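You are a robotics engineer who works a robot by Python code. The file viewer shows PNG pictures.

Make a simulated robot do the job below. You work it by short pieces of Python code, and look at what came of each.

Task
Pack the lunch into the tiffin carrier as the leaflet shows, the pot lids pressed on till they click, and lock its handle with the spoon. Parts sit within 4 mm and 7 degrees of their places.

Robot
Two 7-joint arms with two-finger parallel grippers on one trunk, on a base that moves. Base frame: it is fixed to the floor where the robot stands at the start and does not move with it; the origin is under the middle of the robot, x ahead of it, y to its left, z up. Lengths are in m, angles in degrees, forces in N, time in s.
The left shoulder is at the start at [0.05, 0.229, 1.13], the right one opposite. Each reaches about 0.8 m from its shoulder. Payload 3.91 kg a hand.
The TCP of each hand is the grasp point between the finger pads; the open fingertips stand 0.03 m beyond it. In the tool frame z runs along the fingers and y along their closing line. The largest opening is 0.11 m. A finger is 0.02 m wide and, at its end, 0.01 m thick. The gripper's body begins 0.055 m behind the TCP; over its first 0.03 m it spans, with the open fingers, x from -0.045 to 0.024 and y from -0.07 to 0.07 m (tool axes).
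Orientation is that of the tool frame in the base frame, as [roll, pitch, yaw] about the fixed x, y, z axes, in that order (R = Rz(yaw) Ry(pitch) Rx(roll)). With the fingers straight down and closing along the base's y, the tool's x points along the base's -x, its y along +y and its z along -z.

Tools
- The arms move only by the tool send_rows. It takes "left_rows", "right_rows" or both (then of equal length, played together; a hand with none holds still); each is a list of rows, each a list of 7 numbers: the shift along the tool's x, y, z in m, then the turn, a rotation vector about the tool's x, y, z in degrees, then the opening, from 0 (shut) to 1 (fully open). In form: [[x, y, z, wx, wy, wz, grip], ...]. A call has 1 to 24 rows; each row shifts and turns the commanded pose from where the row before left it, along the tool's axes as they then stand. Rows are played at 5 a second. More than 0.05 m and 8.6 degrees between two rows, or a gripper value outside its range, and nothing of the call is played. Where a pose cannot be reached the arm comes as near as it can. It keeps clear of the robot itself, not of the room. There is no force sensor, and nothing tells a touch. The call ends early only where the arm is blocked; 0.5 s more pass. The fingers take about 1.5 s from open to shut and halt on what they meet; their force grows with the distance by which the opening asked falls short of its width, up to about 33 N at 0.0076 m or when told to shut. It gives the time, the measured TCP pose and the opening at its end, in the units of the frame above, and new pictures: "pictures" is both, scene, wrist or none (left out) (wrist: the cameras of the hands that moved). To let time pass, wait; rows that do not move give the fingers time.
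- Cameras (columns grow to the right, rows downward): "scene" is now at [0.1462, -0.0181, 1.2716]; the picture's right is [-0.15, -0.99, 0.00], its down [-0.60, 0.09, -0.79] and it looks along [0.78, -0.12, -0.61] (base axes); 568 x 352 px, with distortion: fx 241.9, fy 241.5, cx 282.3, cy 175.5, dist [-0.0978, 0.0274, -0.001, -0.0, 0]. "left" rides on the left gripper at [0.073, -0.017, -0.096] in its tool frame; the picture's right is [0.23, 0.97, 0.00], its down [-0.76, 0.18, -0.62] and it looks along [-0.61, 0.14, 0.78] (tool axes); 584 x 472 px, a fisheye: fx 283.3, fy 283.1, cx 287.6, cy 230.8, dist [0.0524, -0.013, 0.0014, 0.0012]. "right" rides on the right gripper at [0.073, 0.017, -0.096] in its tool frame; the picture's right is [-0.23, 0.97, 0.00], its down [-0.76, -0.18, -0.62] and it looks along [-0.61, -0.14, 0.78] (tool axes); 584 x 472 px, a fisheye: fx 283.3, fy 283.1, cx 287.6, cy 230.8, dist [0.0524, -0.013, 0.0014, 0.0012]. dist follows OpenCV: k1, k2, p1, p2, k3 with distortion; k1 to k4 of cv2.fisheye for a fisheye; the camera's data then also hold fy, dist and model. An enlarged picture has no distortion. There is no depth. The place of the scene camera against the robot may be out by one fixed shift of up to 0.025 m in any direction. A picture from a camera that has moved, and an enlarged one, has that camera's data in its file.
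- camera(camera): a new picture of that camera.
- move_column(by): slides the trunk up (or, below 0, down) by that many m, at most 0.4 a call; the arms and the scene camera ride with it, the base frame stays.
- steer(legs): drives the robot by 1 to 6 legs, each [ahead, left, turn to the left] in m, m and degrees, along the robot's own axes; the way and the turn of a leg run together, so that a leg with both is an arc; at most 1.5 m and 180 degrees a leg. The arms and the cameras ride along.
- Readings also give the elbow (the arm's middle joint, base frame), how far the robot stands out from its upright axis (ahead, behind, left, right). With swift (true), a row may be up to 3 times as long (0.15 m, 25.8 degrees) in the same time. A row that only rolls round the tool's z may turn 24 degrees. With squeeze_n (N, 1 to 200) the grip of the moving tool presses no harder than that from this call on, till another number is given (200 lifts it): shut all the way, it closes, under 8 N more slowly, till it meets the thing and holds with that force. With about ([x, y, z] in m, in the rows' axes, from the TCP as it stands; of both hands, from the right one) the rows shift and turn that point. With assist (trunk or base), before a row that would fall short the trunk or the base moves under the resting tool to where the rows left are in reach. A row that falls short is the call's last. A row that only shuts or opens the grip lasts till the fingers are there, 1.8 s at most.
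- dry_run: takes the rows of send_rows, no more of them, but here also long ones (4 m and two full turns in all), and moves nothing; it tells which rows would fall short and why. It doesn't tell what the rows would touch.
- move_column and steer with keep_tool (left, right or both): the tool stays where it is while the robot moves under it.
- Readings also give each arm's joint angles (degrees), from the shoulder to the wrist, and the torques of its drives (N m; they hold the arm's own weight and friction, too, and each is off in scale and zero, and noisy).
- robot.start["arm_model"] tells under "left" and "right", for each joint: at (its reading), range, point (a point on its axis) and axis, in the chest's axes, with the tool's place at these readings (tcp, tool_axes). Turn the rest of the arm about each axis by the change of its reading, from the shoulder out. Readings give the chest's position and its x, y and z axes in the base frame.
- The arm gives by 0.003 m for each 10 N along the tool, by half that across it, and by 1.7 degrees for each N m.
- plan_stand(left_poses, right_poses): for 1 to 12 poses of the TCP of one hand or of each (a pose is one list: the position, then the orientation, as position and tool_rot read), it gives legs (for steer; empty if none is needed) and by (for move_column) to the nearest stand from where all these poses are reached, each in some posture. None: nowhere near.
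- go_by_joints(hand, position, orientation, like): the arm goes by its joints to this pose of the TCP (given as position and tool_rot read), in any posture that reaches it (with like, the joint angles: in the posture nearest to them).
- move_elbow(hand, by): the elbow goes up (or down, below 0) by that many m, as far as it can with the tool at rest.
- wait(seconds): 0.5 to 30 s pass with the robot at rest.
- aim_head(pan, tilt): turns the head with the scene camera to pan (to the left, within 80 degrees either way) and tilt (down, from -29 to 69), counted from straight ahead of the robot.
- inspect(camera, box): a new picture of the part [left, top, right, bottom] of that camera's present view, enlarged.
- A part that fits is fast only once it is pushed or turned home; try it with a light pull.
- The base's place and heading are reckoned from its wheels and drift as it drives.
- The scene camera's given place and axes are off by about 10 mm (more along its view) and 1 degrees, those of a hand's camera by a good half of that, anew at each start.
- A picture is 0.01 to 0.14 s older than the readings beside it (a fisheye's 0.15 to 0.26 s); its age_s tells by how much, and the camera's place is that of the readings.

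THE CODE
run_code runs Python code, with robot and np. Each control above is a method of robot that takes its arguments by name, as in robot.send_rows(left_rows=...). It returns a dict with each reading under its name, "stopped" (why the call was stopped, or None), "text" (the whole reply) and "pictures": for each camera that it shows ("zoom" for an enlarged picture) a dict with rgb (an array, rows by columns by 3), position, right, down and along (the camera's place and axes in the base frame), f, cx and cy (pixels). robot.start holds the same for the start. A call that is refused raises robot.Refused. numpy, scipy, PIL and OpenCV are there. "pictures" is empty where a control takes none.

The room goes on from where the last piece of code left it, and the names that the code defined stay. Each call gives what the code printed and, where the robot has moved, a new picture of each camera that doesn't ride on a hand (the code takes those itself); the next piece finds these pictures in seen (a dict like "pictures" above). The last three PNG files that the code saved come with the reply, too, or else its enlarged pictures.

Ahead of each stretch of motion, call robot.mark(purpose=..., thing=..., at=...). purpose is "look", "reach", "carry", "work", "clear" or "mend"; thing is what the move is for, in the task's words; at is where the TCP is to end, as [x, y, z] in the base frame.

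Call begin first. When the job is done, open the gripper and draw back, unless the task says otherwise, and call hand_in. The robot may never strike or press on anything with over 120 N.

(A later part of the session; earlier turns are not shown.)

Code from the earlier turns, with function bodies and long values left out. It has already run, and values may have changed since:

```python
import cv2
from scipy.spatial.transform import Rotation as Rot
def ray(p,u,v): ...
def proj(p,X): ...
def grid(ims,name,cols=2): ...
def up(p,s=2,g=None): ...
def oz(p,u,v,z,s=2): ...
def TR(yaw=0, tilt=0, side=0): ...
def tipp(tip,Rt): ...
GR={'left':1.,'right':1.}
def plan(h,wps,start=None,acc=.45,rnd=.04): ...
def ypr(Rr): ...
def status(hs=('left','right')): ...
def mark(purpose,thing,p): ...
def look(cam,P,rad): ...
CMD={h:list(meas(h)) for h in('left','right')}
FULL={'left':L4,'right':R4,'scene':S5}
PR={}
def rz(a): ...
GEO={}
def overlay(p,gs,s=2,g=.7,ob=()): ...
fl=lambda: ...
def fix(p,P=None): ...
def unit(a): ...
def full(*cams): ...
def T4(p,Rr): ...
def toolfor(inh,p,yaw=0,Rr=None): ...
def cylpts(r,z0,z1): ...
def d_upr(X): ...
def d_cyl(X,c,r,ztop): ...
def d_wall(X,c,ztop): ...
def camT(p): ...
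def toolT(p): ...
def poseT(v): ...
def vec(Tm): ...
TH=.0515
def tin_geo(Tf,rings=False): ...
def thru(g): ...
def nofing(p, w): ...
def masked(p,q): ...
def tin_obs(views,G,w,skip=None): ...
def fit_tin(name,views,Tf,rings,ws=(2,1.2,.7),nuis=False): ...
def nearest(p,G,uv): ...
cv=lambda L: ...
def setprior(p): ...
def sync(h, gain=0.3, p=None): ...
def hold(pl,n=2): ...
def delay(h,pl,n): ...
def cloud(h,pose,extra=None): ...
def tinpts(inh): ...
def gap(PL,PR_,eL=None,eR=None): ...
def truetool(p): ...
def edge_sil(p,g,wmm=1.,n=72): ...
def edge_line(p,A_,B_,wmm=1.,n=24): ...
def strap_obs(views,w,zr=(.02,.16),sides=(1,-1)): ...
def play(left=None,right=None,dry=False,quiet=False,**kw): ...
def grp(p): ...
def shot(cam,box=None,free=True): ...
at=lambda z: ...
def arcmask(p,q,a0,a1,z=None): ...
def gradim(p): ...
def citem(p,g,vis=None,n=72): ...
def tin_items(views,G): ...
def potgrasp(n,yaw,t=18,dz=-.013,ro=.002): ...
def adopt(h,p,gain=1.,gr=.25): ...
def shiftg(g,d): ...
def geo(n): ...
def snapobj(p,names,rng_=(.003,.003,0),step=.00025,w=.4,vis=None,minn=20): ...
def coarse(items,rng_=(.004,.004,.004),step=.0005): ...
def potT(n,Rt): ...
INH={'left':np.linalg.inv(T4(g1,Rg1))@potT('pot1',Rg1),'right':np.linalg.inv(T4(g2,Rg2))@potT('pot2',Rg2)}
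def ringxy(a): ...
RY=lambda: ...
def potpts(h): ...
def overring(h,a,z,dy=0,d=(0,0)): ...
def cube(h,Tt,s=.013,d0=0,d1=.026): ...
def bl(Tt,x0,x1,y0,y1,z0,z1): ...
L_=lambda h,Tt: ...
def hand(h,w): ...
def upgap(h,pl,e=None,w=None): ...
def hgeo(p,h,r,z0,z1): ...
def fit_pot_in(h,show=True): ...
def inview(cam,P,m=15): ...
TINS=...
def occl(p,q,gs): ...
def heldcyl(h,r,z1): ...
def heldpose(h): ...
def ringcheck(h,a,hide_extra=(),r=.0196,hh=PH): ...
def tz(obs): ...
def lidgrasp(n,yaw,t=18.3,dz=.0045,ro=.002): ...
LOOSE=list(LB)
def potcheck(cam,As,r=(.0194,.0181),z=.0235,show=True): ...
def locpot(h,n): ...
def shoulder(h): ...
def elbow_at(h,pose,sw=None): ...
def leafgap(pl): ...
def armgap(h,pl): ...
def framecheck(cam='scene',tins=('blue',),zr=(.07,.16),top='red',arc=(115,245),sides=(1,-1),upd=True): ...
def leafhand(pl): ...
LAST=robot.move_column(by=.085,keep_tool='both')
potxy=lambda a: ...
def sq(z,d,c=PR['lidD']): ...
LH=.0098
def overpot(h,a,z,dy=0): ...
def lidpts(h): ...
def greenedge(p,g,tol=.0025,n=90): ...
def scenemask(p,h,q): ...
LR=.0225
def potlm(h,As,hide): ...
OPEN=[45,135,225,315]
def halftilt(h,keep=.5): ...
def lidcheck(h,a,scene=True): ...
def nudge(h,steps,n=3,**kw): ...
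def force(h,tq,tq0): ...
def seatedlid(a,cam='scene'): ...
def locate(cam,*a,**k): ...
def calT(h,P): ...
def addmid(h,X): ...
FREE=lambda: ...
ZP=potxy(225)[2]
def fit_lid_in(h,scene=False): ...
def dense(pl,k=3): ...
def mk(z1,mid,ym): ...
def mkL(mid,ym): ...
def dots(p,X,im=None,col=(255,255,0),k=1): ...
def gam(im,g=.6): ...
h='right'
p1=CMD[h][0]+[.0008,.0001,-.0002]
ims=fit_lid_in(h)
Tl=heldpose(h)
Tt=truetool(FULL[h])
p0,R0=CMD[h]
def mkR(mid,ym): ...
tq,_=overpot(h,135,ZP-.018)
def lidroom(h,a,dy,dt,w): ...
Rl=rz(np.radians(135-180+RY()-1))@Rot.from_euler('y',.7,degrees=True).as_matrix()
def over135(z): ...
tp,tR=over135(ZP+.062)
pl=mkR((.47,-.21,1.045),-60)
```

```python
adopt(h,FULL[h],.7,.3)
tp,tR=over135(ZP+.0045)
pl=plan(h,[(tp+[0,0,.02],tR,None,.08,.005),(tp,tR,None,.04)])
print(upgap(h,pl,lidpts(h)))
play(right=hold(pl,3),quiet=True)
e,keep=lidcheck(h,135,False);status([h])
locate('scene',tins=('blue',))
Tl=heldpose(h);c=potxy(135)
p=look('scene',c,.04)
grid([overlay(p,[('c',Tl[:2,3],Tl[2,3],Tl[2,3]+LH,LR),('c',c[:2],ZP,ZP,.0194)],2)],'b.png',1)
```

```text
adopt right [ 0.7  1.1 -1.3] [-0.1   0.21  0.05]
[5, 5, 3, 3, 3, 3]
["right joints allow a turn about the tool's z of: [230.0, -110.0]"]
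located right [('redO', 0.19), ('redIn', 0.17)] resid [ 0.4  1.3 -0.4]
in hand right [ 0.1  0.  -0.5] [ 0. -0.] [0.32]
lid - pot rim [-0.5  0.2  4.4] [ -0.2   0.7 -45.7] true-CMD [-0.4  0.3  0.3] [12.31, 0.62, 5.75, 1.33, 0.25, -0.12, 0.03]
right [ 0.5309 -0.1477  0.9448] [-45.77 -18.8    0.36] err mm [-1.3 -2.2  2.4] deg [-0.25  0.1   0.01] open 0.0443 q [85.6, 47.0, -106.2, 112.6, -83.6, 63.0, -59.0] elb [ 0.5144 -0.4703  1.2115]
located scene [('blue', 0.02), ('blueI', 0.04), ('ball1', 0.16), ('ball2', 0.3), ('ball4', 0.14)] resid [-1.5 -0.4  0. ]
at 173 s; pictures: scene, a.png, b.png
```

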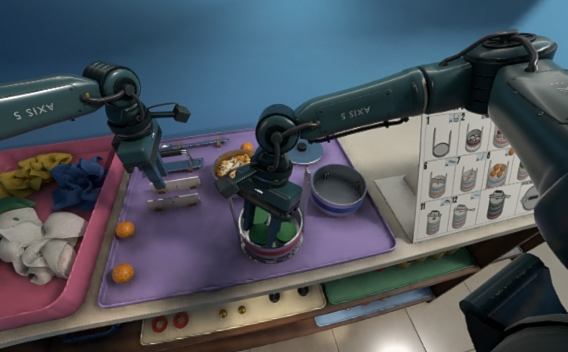

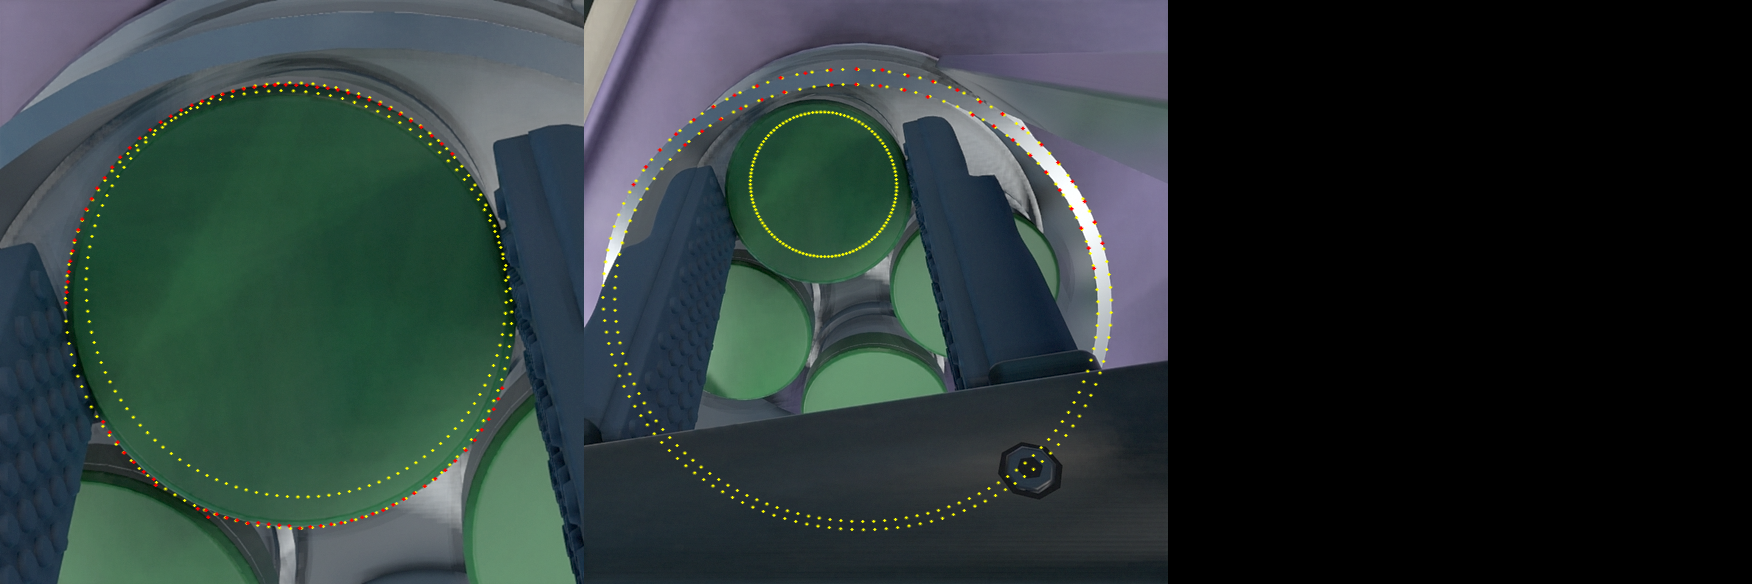

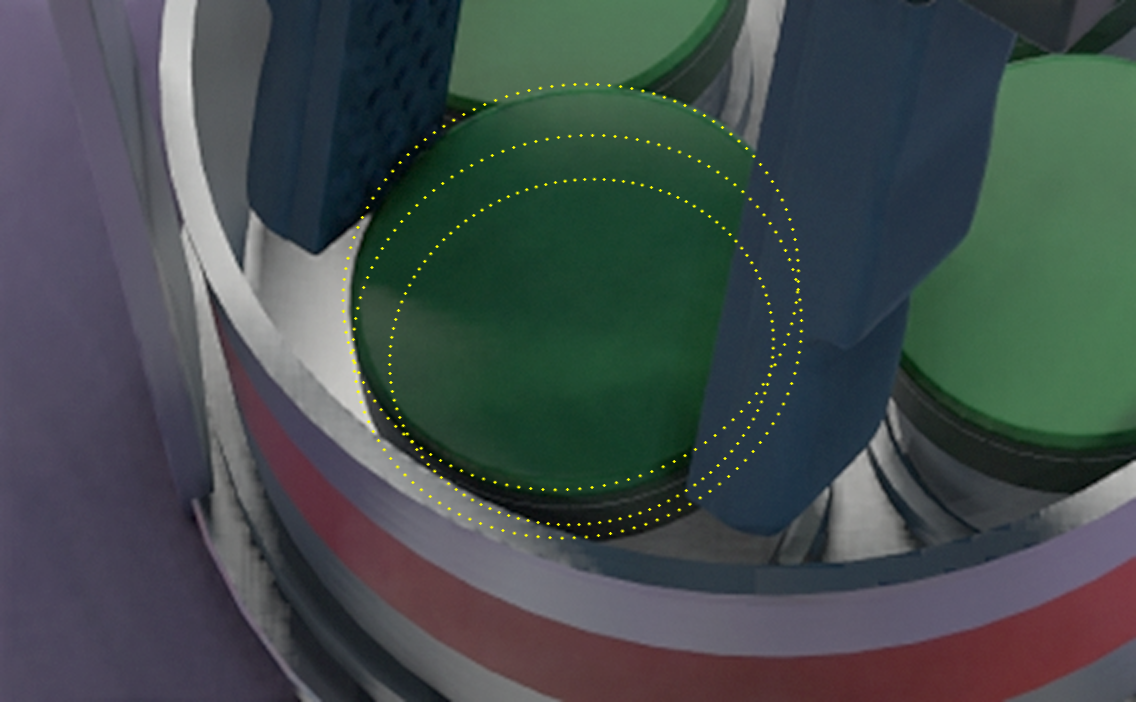

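```python
tq0=np.array(LAST['right_joint torques'])
adopt(h,FULL[h],1,0)
mark('work','pot lid',CMD[h][0]+[0,0,-.0113])
nudge(h,[([-.85*e[0],-.85*e[1],-.002],.012),([-.85*e[0],-.85*e[1],-.0113],.012)],quiet=True)
e,keep=lidcheck(h,135,False);print(force(h,LAST['right_joint torques'],tq0));status([h])
```

```text
adopt right [-0.4  0.3  0.3] [-0.15  0.16  0.02]
["right joints allow a turn about the tool's z of: [230.0, -110.0]"]
located right [('redO', 0.11), ('redIn', 0.11)] resid [ 0.7  0.6 -0.5]
in hand right [ 0.2 -0.2 -0.9] [ 0. -0.] [0.39]
lid - pot rim [-0.5 -0.8 -7.2] [ -0.2   0.6 -45.8] true-CMD [-0.4 -0.5  0.6] [12.01, 1.12, 5.55, 1.34, 0.21, -0.15, 0.05]
[ 0.1 -0.5 -0.5]
right [ 0.5309 -0.1462  0.9343] [-45.77 -18.8    0.36] err mm [-1.3 -1.   2.9] deg [-0.25  0.1   0.01] open 0.0443 q [84.3, 46.8, -106.7, 111.9, -84.7, 62.0, -59.3] elb [ 0.5119 -0.4714  1.207 ]
at 174 s; pictures: scene, a.png
```

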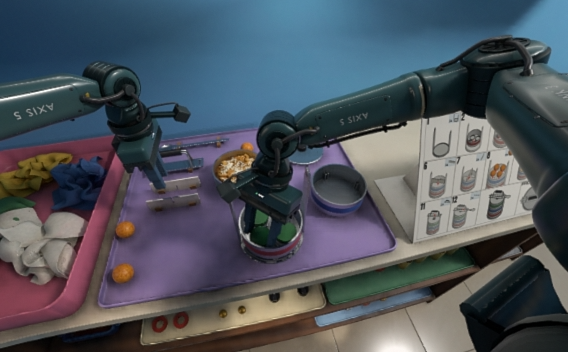

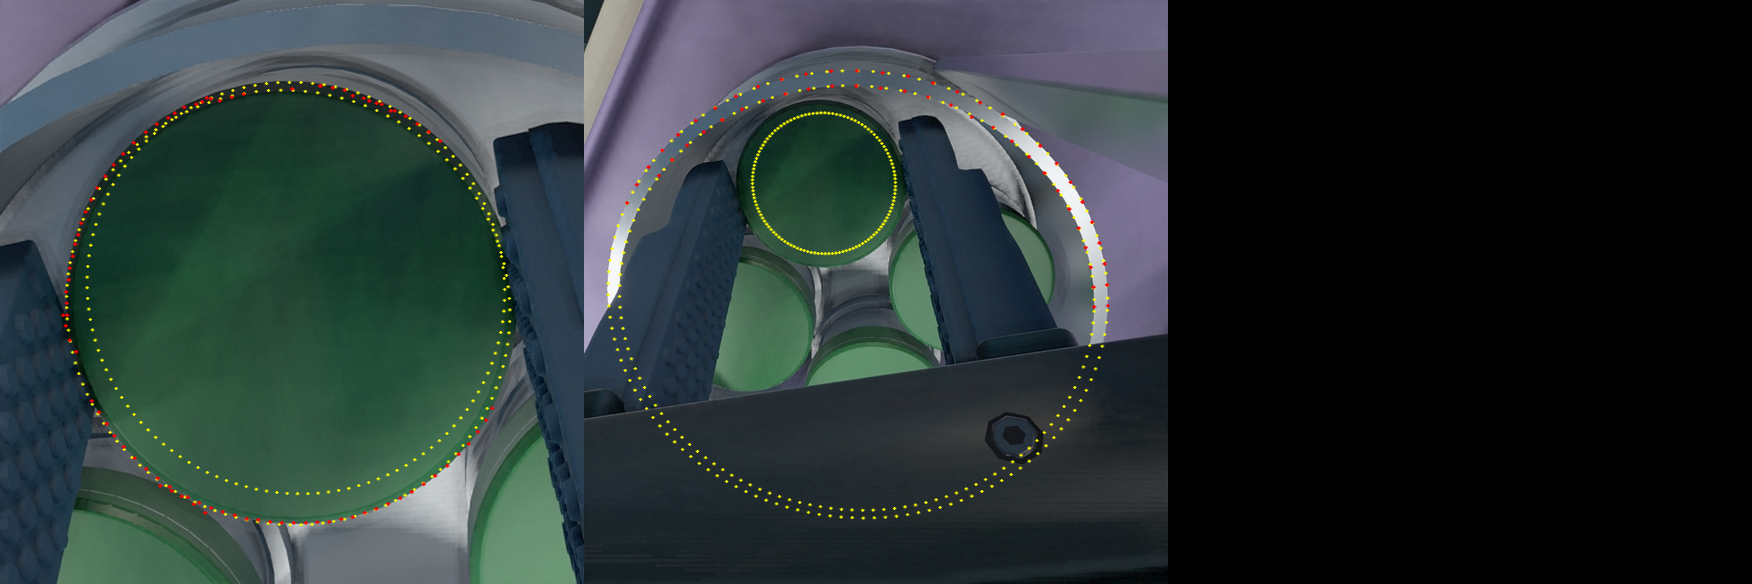

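```python
INH[h]=keep.copy()
tq1=np.array(LAST['right_joint torques'])
nudge(h,[([0,0,-.012],.012)],quiet=True)
print(force(h,LAST['right_joint torques'],tq1))
e,keep=lidcheck(h,135,False);status([h])
A0=[look(cam,c+[0,0,-.008],.04) for cam in('scene','right','left')]
grid([p['rgb'] for p in A0],'b.png',3)
```

```text
["right joints allow a turn about the tool's z of: [230.0, -110.0]"]
[  2.6   7.  -23.7]
located right [('redO', 0.16), ('redIn', 0.12)] resid [ 0.7  2.6 -0.1]
in hand right [ 0.3 -0.1 -0.9] [ 0. -0.] [0.35]
lid - pot rim [-0.  -0.4 -8.7] [  0.    0.7 -45.6] true-CMD [-0.2 -0.2 11. ] [5.53, -0.34, 0.67, -0.82, -1.03, -0.83, 0.01]
right [ 0.5307 -0.1474  0.9316] [-45.6  -18.9    0.27] err mm [-1.4 -2.1 12.2] deg [-0.11  0.1   0.18] open 0.0443 q [83.9, 46.5, -106.5, 111.2, -84.6, 61.9, -59.9] elb [ 0.515  -0.4666  1.2063]
at 176 s; pictures: scene, a.png, b.png
```

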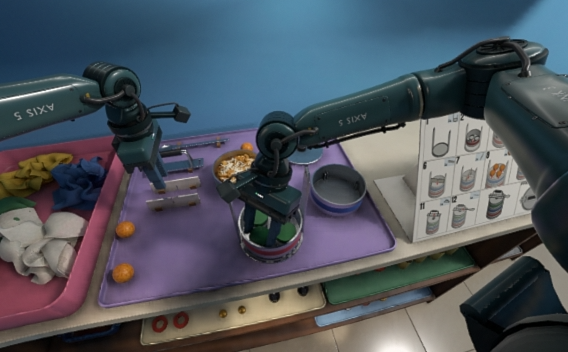

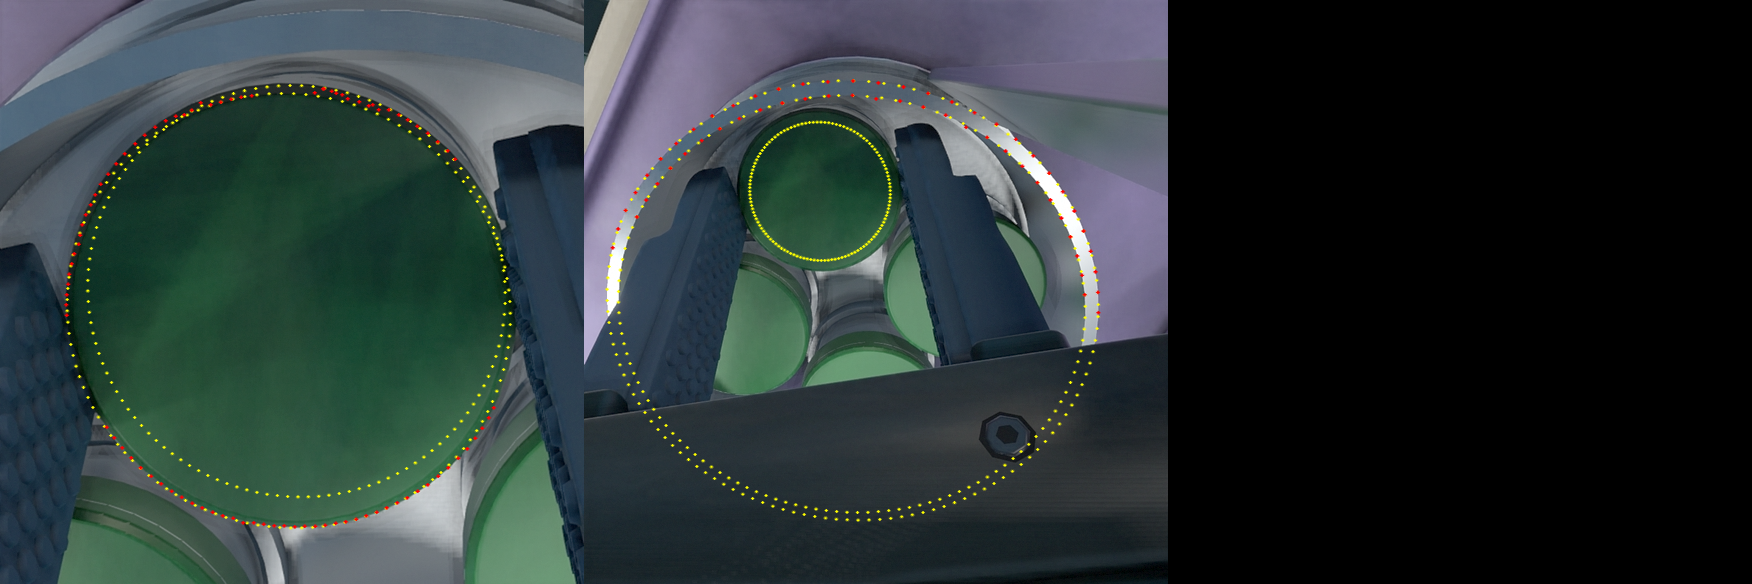

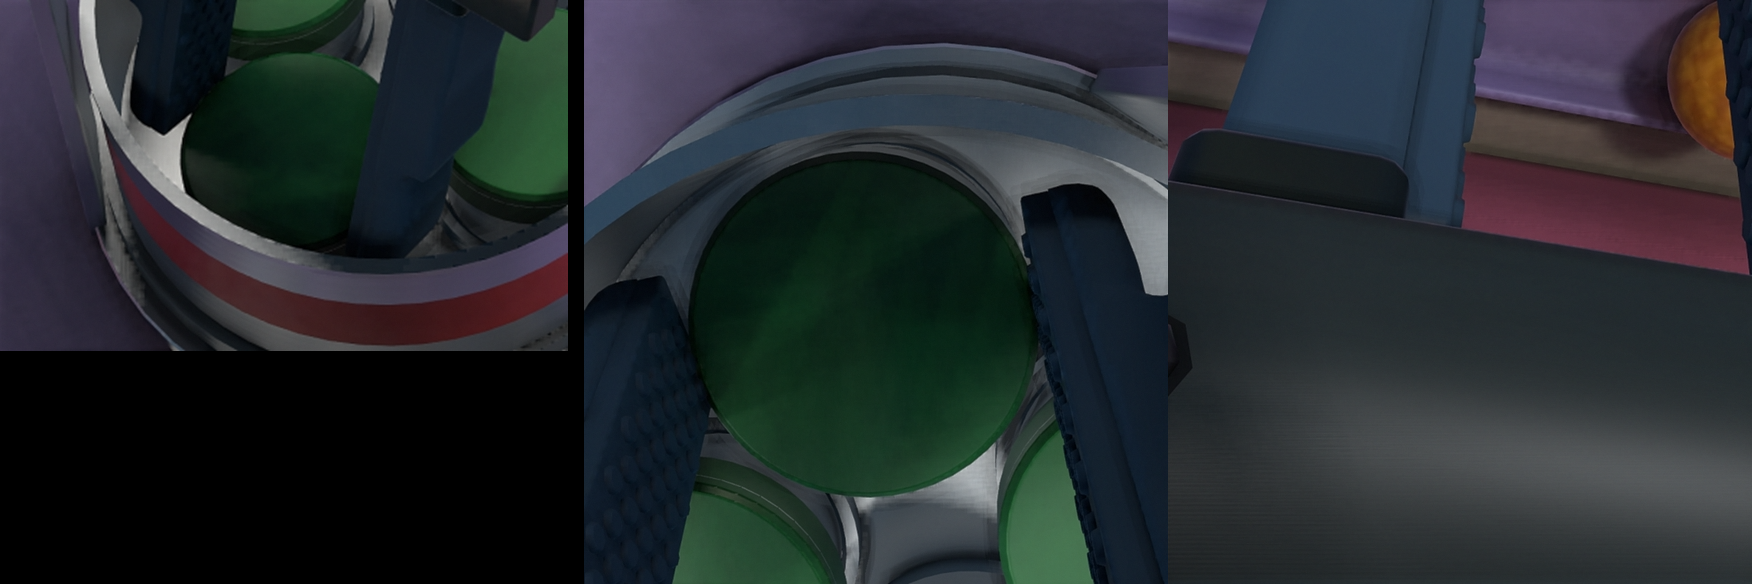

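```python
INH[h]=keep.copy()
locate('scene',tins=('blue',))
cb=np.r_[PR['blue'][:2],.89] if 'blue' in PR else None
print(cb,TH,[k for k in PR if not k.startswith('g')][:80])
pB=look('scene',cb,.07);grid([up(pB,3,.7)],'a.png',1)
```

```text
located scene [('blue', 0.02), ('blueI', 0.03), ('ball1', 0.14), ('ball2', 0.34), ('ball4', 0.15)] resid [-1.5 -0.3 -0.1]
[ 0.6211 -0.3412  0.89  ] 0.0515 ['cleft', 'cright', 'cscene', 'sh', 'st0', 'st1', 'fg', 'zt', 'lid', 'rb', 'lidA', 'lidB', 'lidC', 'lidD', 'ball1', 'ball2', 'ball3', 'ball4', 'tin', 'red', 'blue', 'ring', 'redyaw', 'pot', 'pot1', 'pot2', 'pot3', 'pot4', 'fr', 'fd', 'fring', 'held', 'dzb', 'dzg', 'tmp', 'flange', 'ffloor', 'obj', 'redT', 'pp']
at 176 s; pictures: a.png
```

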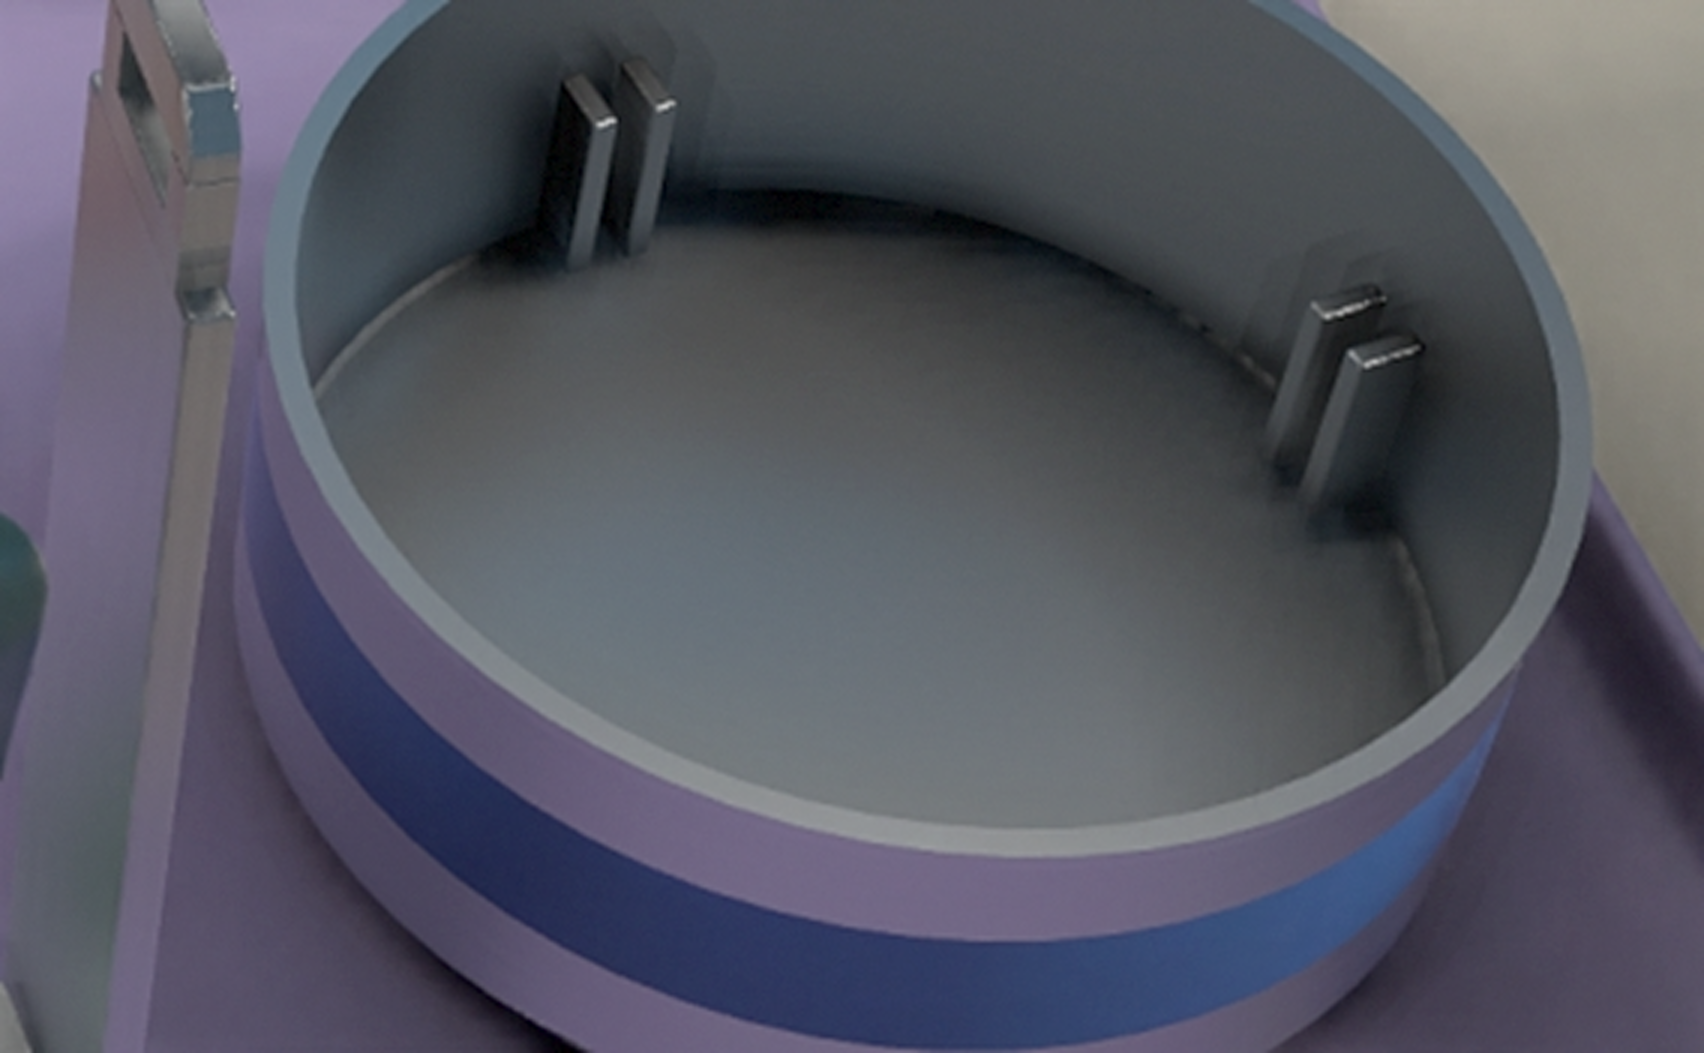

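```python
def oncyl(p,u,v,c,r,s=1,far=True):
    o,d=ray(fix(p),(u+.5)/s-.5,(v+.5)/s-.5);a=d[:2]@d[:2];oc=o[:2]-np.array(c)[:2];b=2*oc@d[:2];cc=oc@oc-r*r;t=(-b+(1 if far else -1)*np.sqrt(b*b-4*a*cc))/(2*a);return o+t*d
def pol(X,c): v=X[:2]-np.array(c)[:2];return np.round([1e3*np.hypot(*v),np.degrees(np.arctan2(v[1],v[0])),1e3*(X[2]-PR['zt'][0])],1)
cB=PR['blue'][:2]
Xs=[oncyl(pB,u,v,cB,.0611,3) for u,v in((573,75),(635,58),(1381,293),(1418,341))]
for X in Xs: print(pol(X,cB))
zr=np.mean([X[2] for X in Xs])
Ys=[oz(pB,u,v,zr,3) for u,v in((604,122),(665,104),(1318,310),(1354,360))]
for X in Ys: print(pol(X,cB))
for u,v in((574,268),(636,255),(1274,458),(1308,508)): print(pol(oz(pB,u,v,PR['zt'][0]+.006,3),cB))
print(np.linalg.norm(Ys[0]-Ys[1]),np.linalg.norm(Ys[2]-Ys[3]))
print(PR['tin'],PR['dzb'],PR['dzg'],GEO['blue'](PR),GEO['green'](PR),PR['fd'],PR['fr'],PR['redT'])
```

```text
[61.1 12.  29.3]
[61.1  5.  29.3]
[ 61.1 -78.1  29.1]
[ 61.1 -84.7  29. ]
[53.6 12.5 29.2]
[53.8  4.6 29.2]
[ 53.6 -77.6  29.2]
[ 53.3 -85.4  29.2]
[53.7 12.8  6. ]
[53.   4.9  6. ]
[ 53.8 -78.2   6. ]
[ 53.5 -86.    6. ]
0.0073977972849773406 0.007277506676273671
[0.9174 0.0644 0.0613] [-0.0001] [0.0001] ('c', array([ 0.6211, -0.3412]), np.float64(0.917267857475653), np.float64(0.917267857475653), np.float64(0.06444216419931155)) ('c', array([ 0.7233, -0.1164]), np.float64(0.9174951831086984), np.float64(0.9174951831086984), np.float64(0.06444216419931155)) [0.0699 0.0038 0.0129 0.1646 0.1828 0.0068] [ 0.553  -0.1676  0.8657  0.0034] [ 0.5526 -0.167   0.8699 -0.0008 -0.0005  0.0055]
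at 176 s; pictures: none, as the robot has not moved
```

```python
h='right';BY=8.5
def rimgrasp(c,zrim,phi,depth=.028,sgn=-1,tilt=0):
    Rt=TR(phi+sgn*90,tilt);return tipp(np.r_[c[:2],zrim-depth]+.0624*unit(phi),Rt),Rt
gp,gR=rimgrasp(PR['blue'],.9173,BY-22);print(gp,ypr(gR))
p0,R0=CMD[h];p0=p0+[0,0,.0108]
g0=GR[h];GR[h]=.048/.11
plR=plan(h,[(p0+[0,0,.04],R0,.048,.10,.005),(np.r_[p0[:2],1.045],R0,.048,.18,.02),(np.array([.63,-.185,1.06]),TR(-68,-10),.035,.22,.04),(np.r_[gp[:2]+[0,.02],1.02],TR(-98,-2),.026,.22,.04),(gp+[0,0,.04],gR,.024,.18)],start=(p0,R0))
GR[h]=g0
print(upgap(h,dense(plR,2)),armgap(h,plR),leafhand(plR+[(gp,gR,.2)]),leafgap(plR+[(gp,gR,.2)]))
print(gap([(CMD['left'][0],CMD['left'][1],GR['left'])],plR))
fp_,fR=rimgrasp(PR['redT'],.8699+.0465+TH,-22)
print(upgap(h,[(fp_+[dx,0,dz],fR,.022/.11) for dx,dz in((0,0),(0,.015),(.03,.015),(.06,.015))]),armgap(h,[(fp_,fR,0)]))
play(right=plR+[(gp,gR,.2),(gp+[0,0,.07],gR,0),(fp_+[.08,0,.02],fR,0),(fp_,fR,0)],dry=True)
```

```text
[ 0.6818 -0.3558  0.9193] [-103.5   -0.    -0. ]
[3, 3, 3, 5, 5, 5, 5, 7, 9, 17, 31, 36, 34, 34, 39, 41, 46, 49, 57, 65, 72, 80, 90, 95, 101, 104, 105, 106, 107] [86, 103, 125, 157, 181, 190, 200, 207, 208, 208, 213, 220, 213, 201, 196] [242, 246, 252, 261, 265, 255, 242, 228, 201, 169, 138, 111, 99, 92, 89, 89] [147, 154, 163, 179, 191, 192, 192, 190, 182, 169, 155, 137, 116, 96, 88, 70]
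[126, 121, 117, 116, 113, 100, 94, 106, 111, 130, 153, 182, 198, 208, 213]
[13, 15, 44, 63] [125]
every row is in reach
at 176 s; pictures: scene
```

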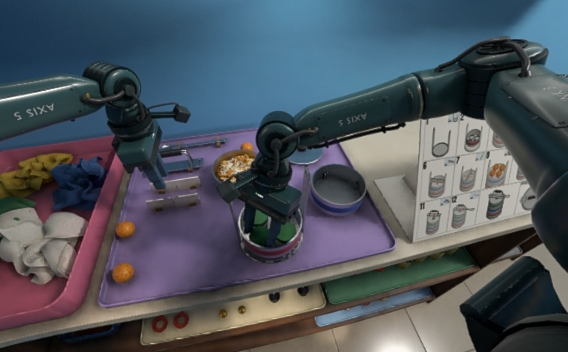

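```python
mark('clear','pot lid',np.r_[p0[:2],1.045])
play(right=plan(h,[(p0,R0,None,.03)])+[(p0,R0,0.),(p0,R0,.048/.11)],quiet=True);OPEN.remove(135)
mark('reach','blue tin',gp)
play(right=hold(plR,3))
ps,ob=locate(h,tins=('blue','red'))
print(np.round(1e3*(truetool(FULL[h])[:3,3]-CMD[h][0]),1))
print(leafgap([(CMD[h][0],CMD[h][1],0),(gp,gR,0)]),elbow_at(h,(gp,gR,0)))
im=framecheck(upd=False)
grid([FULL[h]['rgb'],overlay(ps[0][0],ps[0][1],1,ob=ob)]+[seatedlid(a) for a in(45,135,225,315)],'a.png',3);grid([im],'b.png',1)
```

```text
["right joints allow a turn about the tool's z of: [230.0, -110.0]"]
["right joints allow a turn about the tool's z of: [200.0, -140.0]"]
right [ 0.6799 -0.3541  0.9612] [-103.3   -0.1    0.1] err mm [-1.9  1.7  1.9] deg [0.12 0.07 0.2 ] open 0.0238 q [93.3, 63.2, -110.2, 93.6, -89.4, 72.6, -32.6] elb [ 0.4578 -0.5395  1.2383]
located right [('blue', 0.11), ('blueI', 0.11)] resid [-1.   0.3 -0. ]
[-1.8  1.2  0.9]
[91, 71] (array([ 0.4639, -0.5345,  1.2141]), array([ 0.6818, -0.3558,  1.1093]), np.float64(0.458374627566087))
located scene [('blue', 0.02), ('blueI', 0.05), ('ball1', 0.15), ('ball2', 0.3), ('ball3', 0.07), ('ball4', 0.11)] resid [-1.6 -0.3 -0.1]
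frame [ 0.5523 -0.1674] 0.15646561275341989 moved [-0.7  0.2] -0.04
45 lid - pot rim [-0.9 -1.4 -6.5] 87
135 lid - pot rim [-0.5 -0.8 -7.5] 81
225 lid - pot rim [-0.8 -0.6 -6.7] 76
315 lid - pot rim [-1.4 -1.5 -7. ] 88
at 181 s; pictures: scene, a.png, b.png
```

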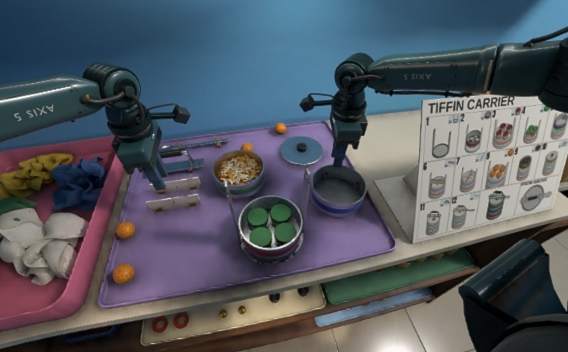

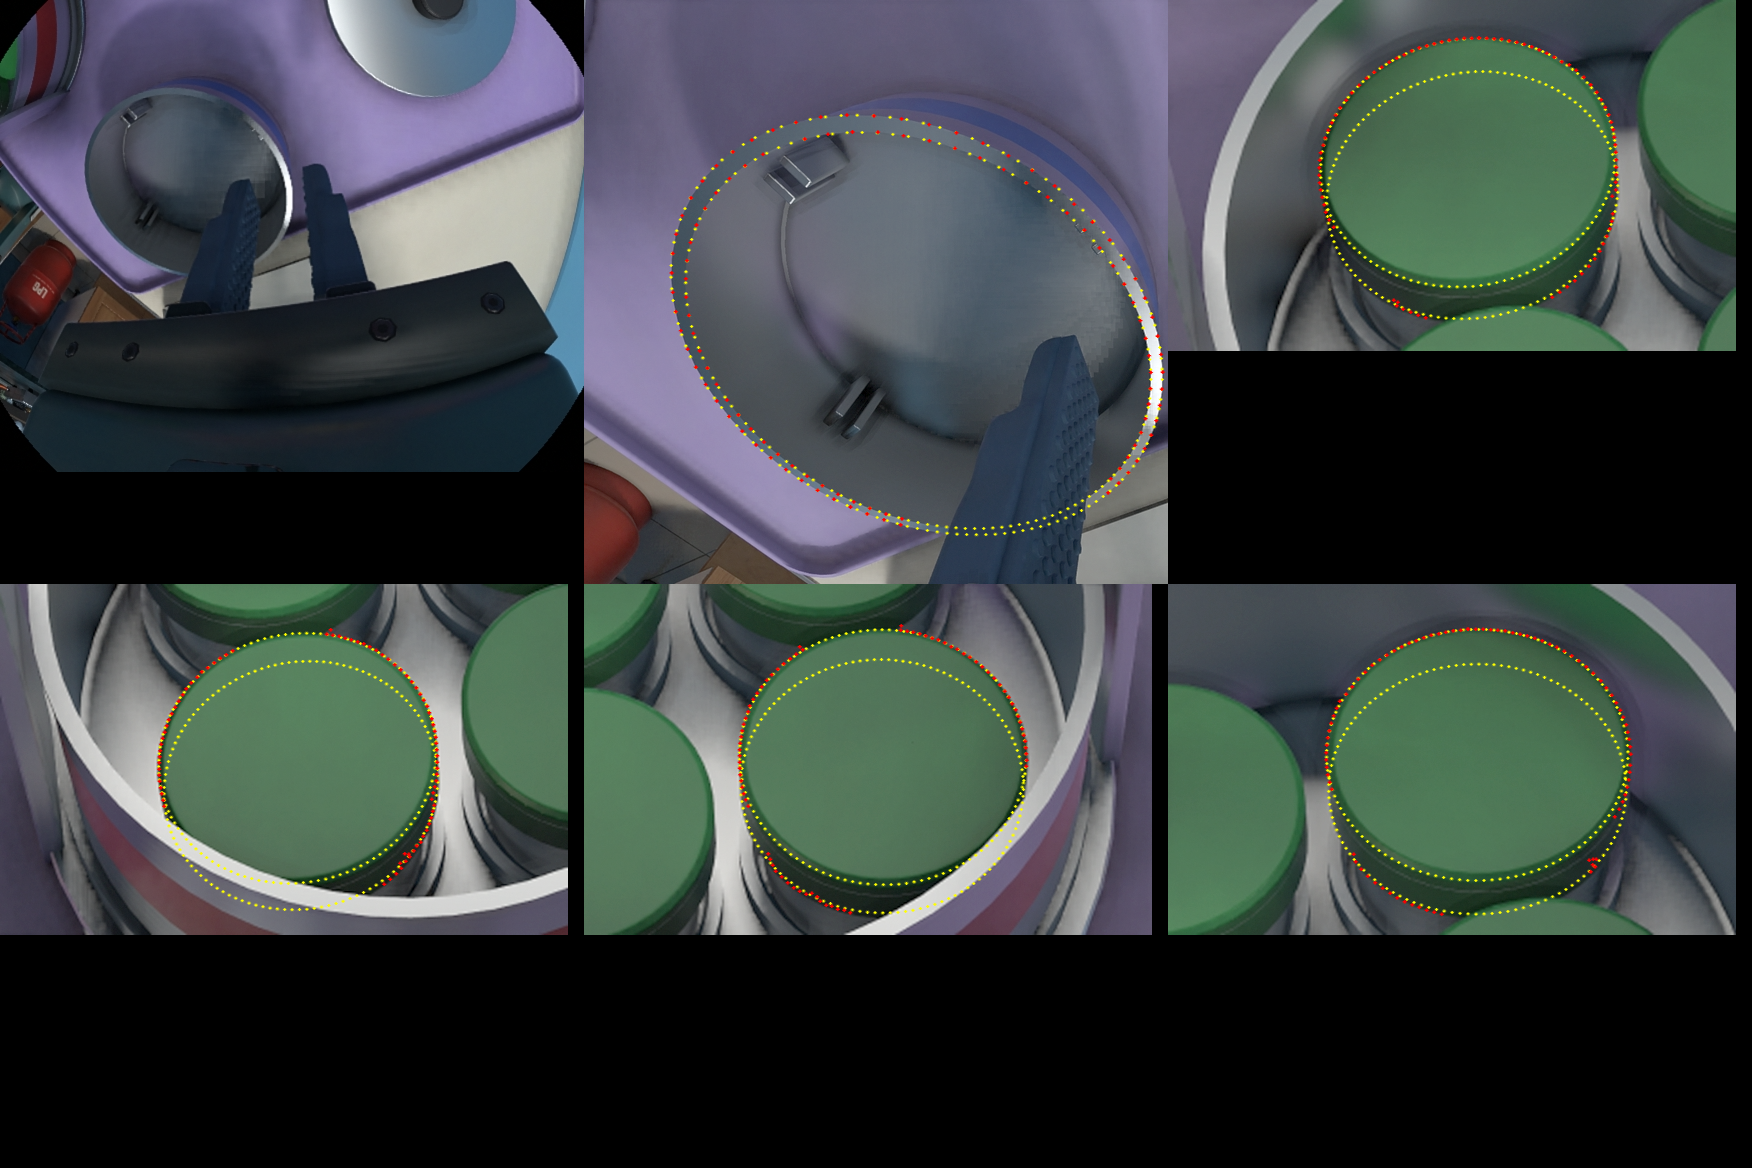

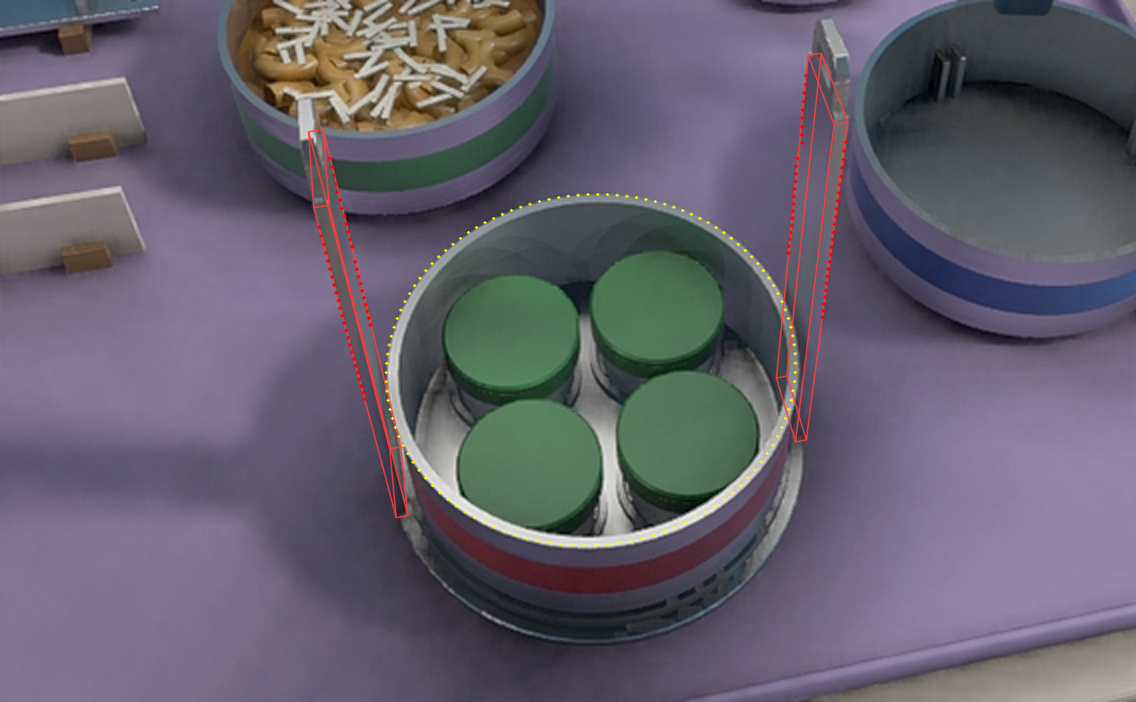

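```python
adopt(h,FULL[h],.7,.25)
play(right=hold(plan(h,[(gp+[0,0,.01],gR,.018,.08,.003),(gp,gR,.014,.04)]),2),quiet=True)
ps,ob=locate(h,tins=('blue',))
Tt=truetool(FULL[h]);print(np.round(1e3*(Tt[:3,3]-gp),1),pol(Tt[:3,3],cB),ypr(Tt[:3,:3]))
grid([FULL[h]['rgb'],overlay(ps[0][0],ps[0][1],1,ob=ob)],'a.png',2)
```

```text
adopt right [-1.8  1.2  0.9] [ 0.15  0.03 -0.01]
["right joints allow a turn about the tool's z of: [200.0, -140.0]"]
located right [('blue', 0.16), ('blueI', 0.18)] resid [-0.  -1.  -0.1]
[ 0.1 -2.   0.2] [ 63.  -15.2  53.6] [-103.47    0.08    0.08]
at 183 s; pictures: scene, a.png
```

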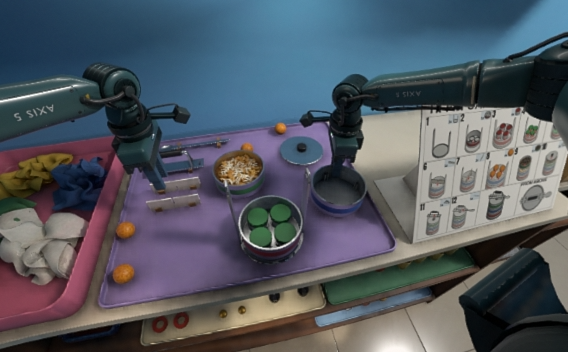

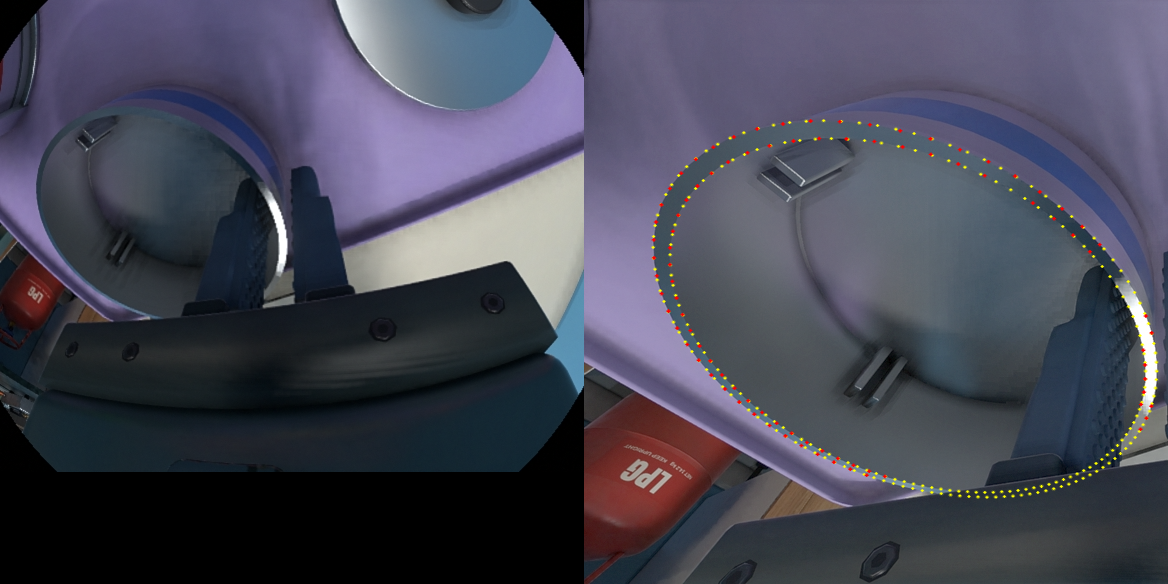

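```python
adopt(h,FULL[h],.8,0)
play(right=[(gp,gR,GR[h]),(gp,gR,0.),(gp,gR,0.)])
TINS.pop('blue')
fp_,fR=rimgrasp(PR['redT'],.8699+.0465+TH,-22)
mark('carry','blue tin',fp_)
Tb0=T4(np.r_[cB,PR['zt'][0]],rz(np.radians(BY)));INH[h]=np.linalg.inv(T4(gp,gR))@Tb0
# lift and go behind the frame; the tin's bottom stays 14 mm above the red rim
zb=.8699+TH+.012
def tinpose(c,z,yaw=0): return toolfor(INH['right'],np.r_[c[:2],z],yaw)
C0=PR['redT'][:2].copy()
w=[(gp+[0,0,.035],gR,None,.10,.01),tinpose(cB+[.025,.02],zb+.004,7)+(None,.18,.03),tinpose(C0+[.10,-.055],zb+.004,3)+(None,.18,.04),tinpose(C0+[.075,0],zb,0.2)+(None,.14,.02),tinpose(C0+[.048,0],zb,0.2)+(None,.08)]
pl=plan(h,w);tpn=tinpts(INH[h])
print(upgap(h,dense(pl,2),tpn),gap([(CMD['left'][0],CMD['left'][1],GR['left'])],pl,None,tpn))
print([int(1e3*d_cyl(tpn@q[1].T+q[0],[.7233,-.1164],.0643,.9174)) for q in pl],[int(1e3*d_cyl(tpn@q[1].T+q[0],C0,.0643,.9214)) for q in pl])
pG=look('scene',[.7233,-.1164,.90],.075);grid([up(pG,2,.8)],'a.png',1)
```

```text
adopt right [ 0.1 -2.   0.2] [-0.06  0.1   0.03]
["right joints allow a turn about the tool's z of: [200.0, -140.0]"]
right [ 0.6809 -0.355   0.9211] [-103.3    0.     0.2] err mm [-0.9  0.8  1.8] deg [0.05 0.19 0.2 ] open 0.0033 q [88.3, 61.2, -111.0, 90.5, -91.0, 67.7, -33.1] elb [ 0.4679 -0.5277  1.224 ]
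[53, 53, 53, 51, 51, 46, 43, 34, 27, 22, 20, 18, 18, 18, 20, 21, 22, 19, 15, 12, 10] [218, 214, 206, 190, 161, 132, 106, 82, 64, 56, 53]
[118, 117, 105, 82, 52, 25, 19, 17, 16, 16, 16] [58, 58, 54, 45, 23, 15, 15, 13, 12, 12, 12]
at 184 s; pictures: scene, a.png
```

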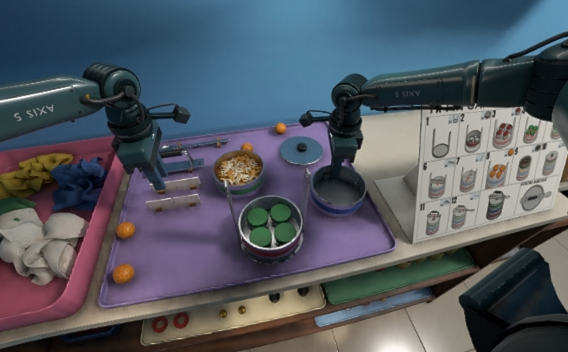

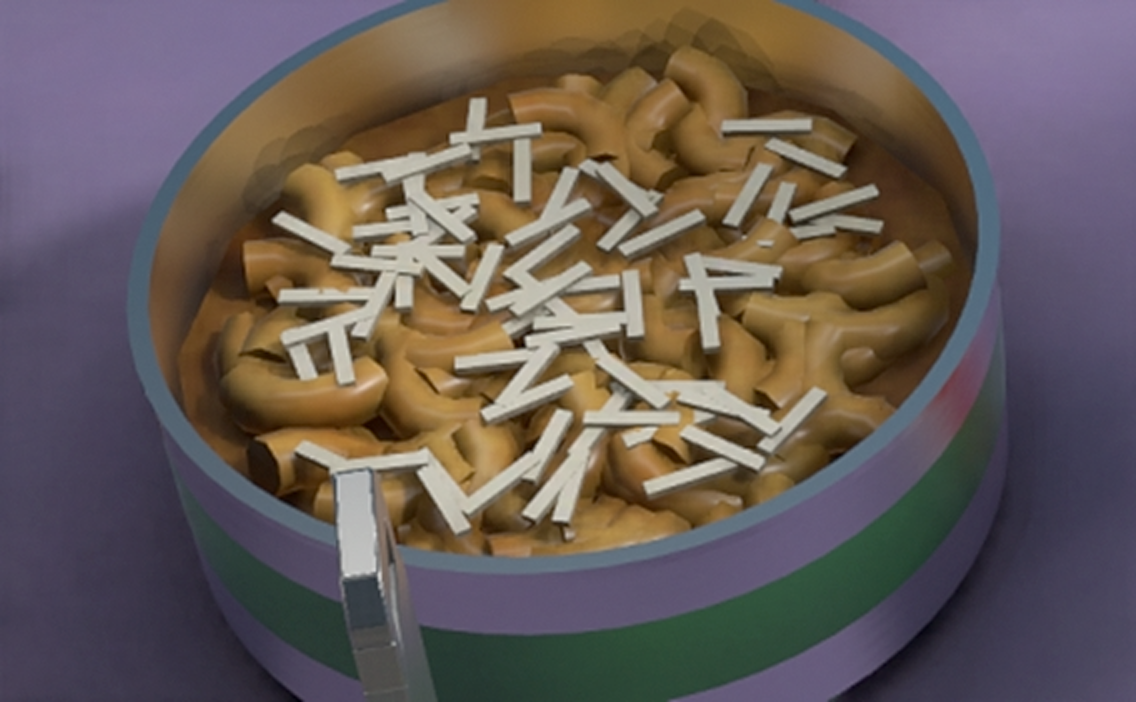

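```python
play(right=hold(pl,3))
def ribsegs(T):
    S=[]
    for k in range(4):
        Rk=rz(np.radians(90*k))
        for y in(-.0037,.0037):
            for s in(-.0013,.0013):
                S.append([Rk@[.0536,y+s,.0292],Rk@[.0609,y+s,.0292]]);S.append([Rk@[.0536,y+s,.0292],Rk@[.0536,y+s,.007]])
    return np.array(S)@T[:3,:3].T+T[:3,3]
def drawsegs(im,p,S,k=1,col=(255,60,60)):
    f=fix(p)
    for a,b in S:
        if min((a-f['position'])@f['along'],(b-f['position'])@f['along'])<.02: continue
        u=(proj(f,np.array([a,b]))+.5)*k-.5
        if abs(u).max()<8000: cv2.line(im,tuple((u[0]*16).astype(int)),tuple((u[1]*16).astype(int)),col,1,cv2.LINE_AA,4)
    return im
full(h)
locate('scene',tins=(),hide=[])
Tb=heldpose(h);print(Tb[:3,3])
p1=look('scene',Tb[:3,3]+[0,0,.03],.085);p2=look(h,Tb[:3,3]+[0,0,.04],.075)
G=tin_geo(lambda P:Tb)
grid([drawsegs(overlay(p,[g(PR) for g in G.values()]+['redO']+fl(),2),p,ribsegs(Tb),2) for p in(p1,p2)],'a.png',2)
grid([up(FULL[h],2)],'b.png',1)
```

```text
["right joints allow a turn about the tool's z of: [170.0, -170.0]"]
right [ 0.6584 -0.191   0.9886] [-111.8    0.     0.1] err mm [-0.1 -0.9  1.7] deg [0.04 0.09 0.  ] open 0.0033 q [94.1, 42.8, -107.0, 95.9, -88.3, 75.6, -1.9] elb [ 0.5187 -0.4501  1.2545]
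located scene [('ball1', 0.15), ('ball2', 0.31), ('ball4', 0.95)] resid [-1.3 -0.2  0.1]
[ 0.6004 -0.1677  0.9339]
at 187 s; pictures: scene, b.png
```

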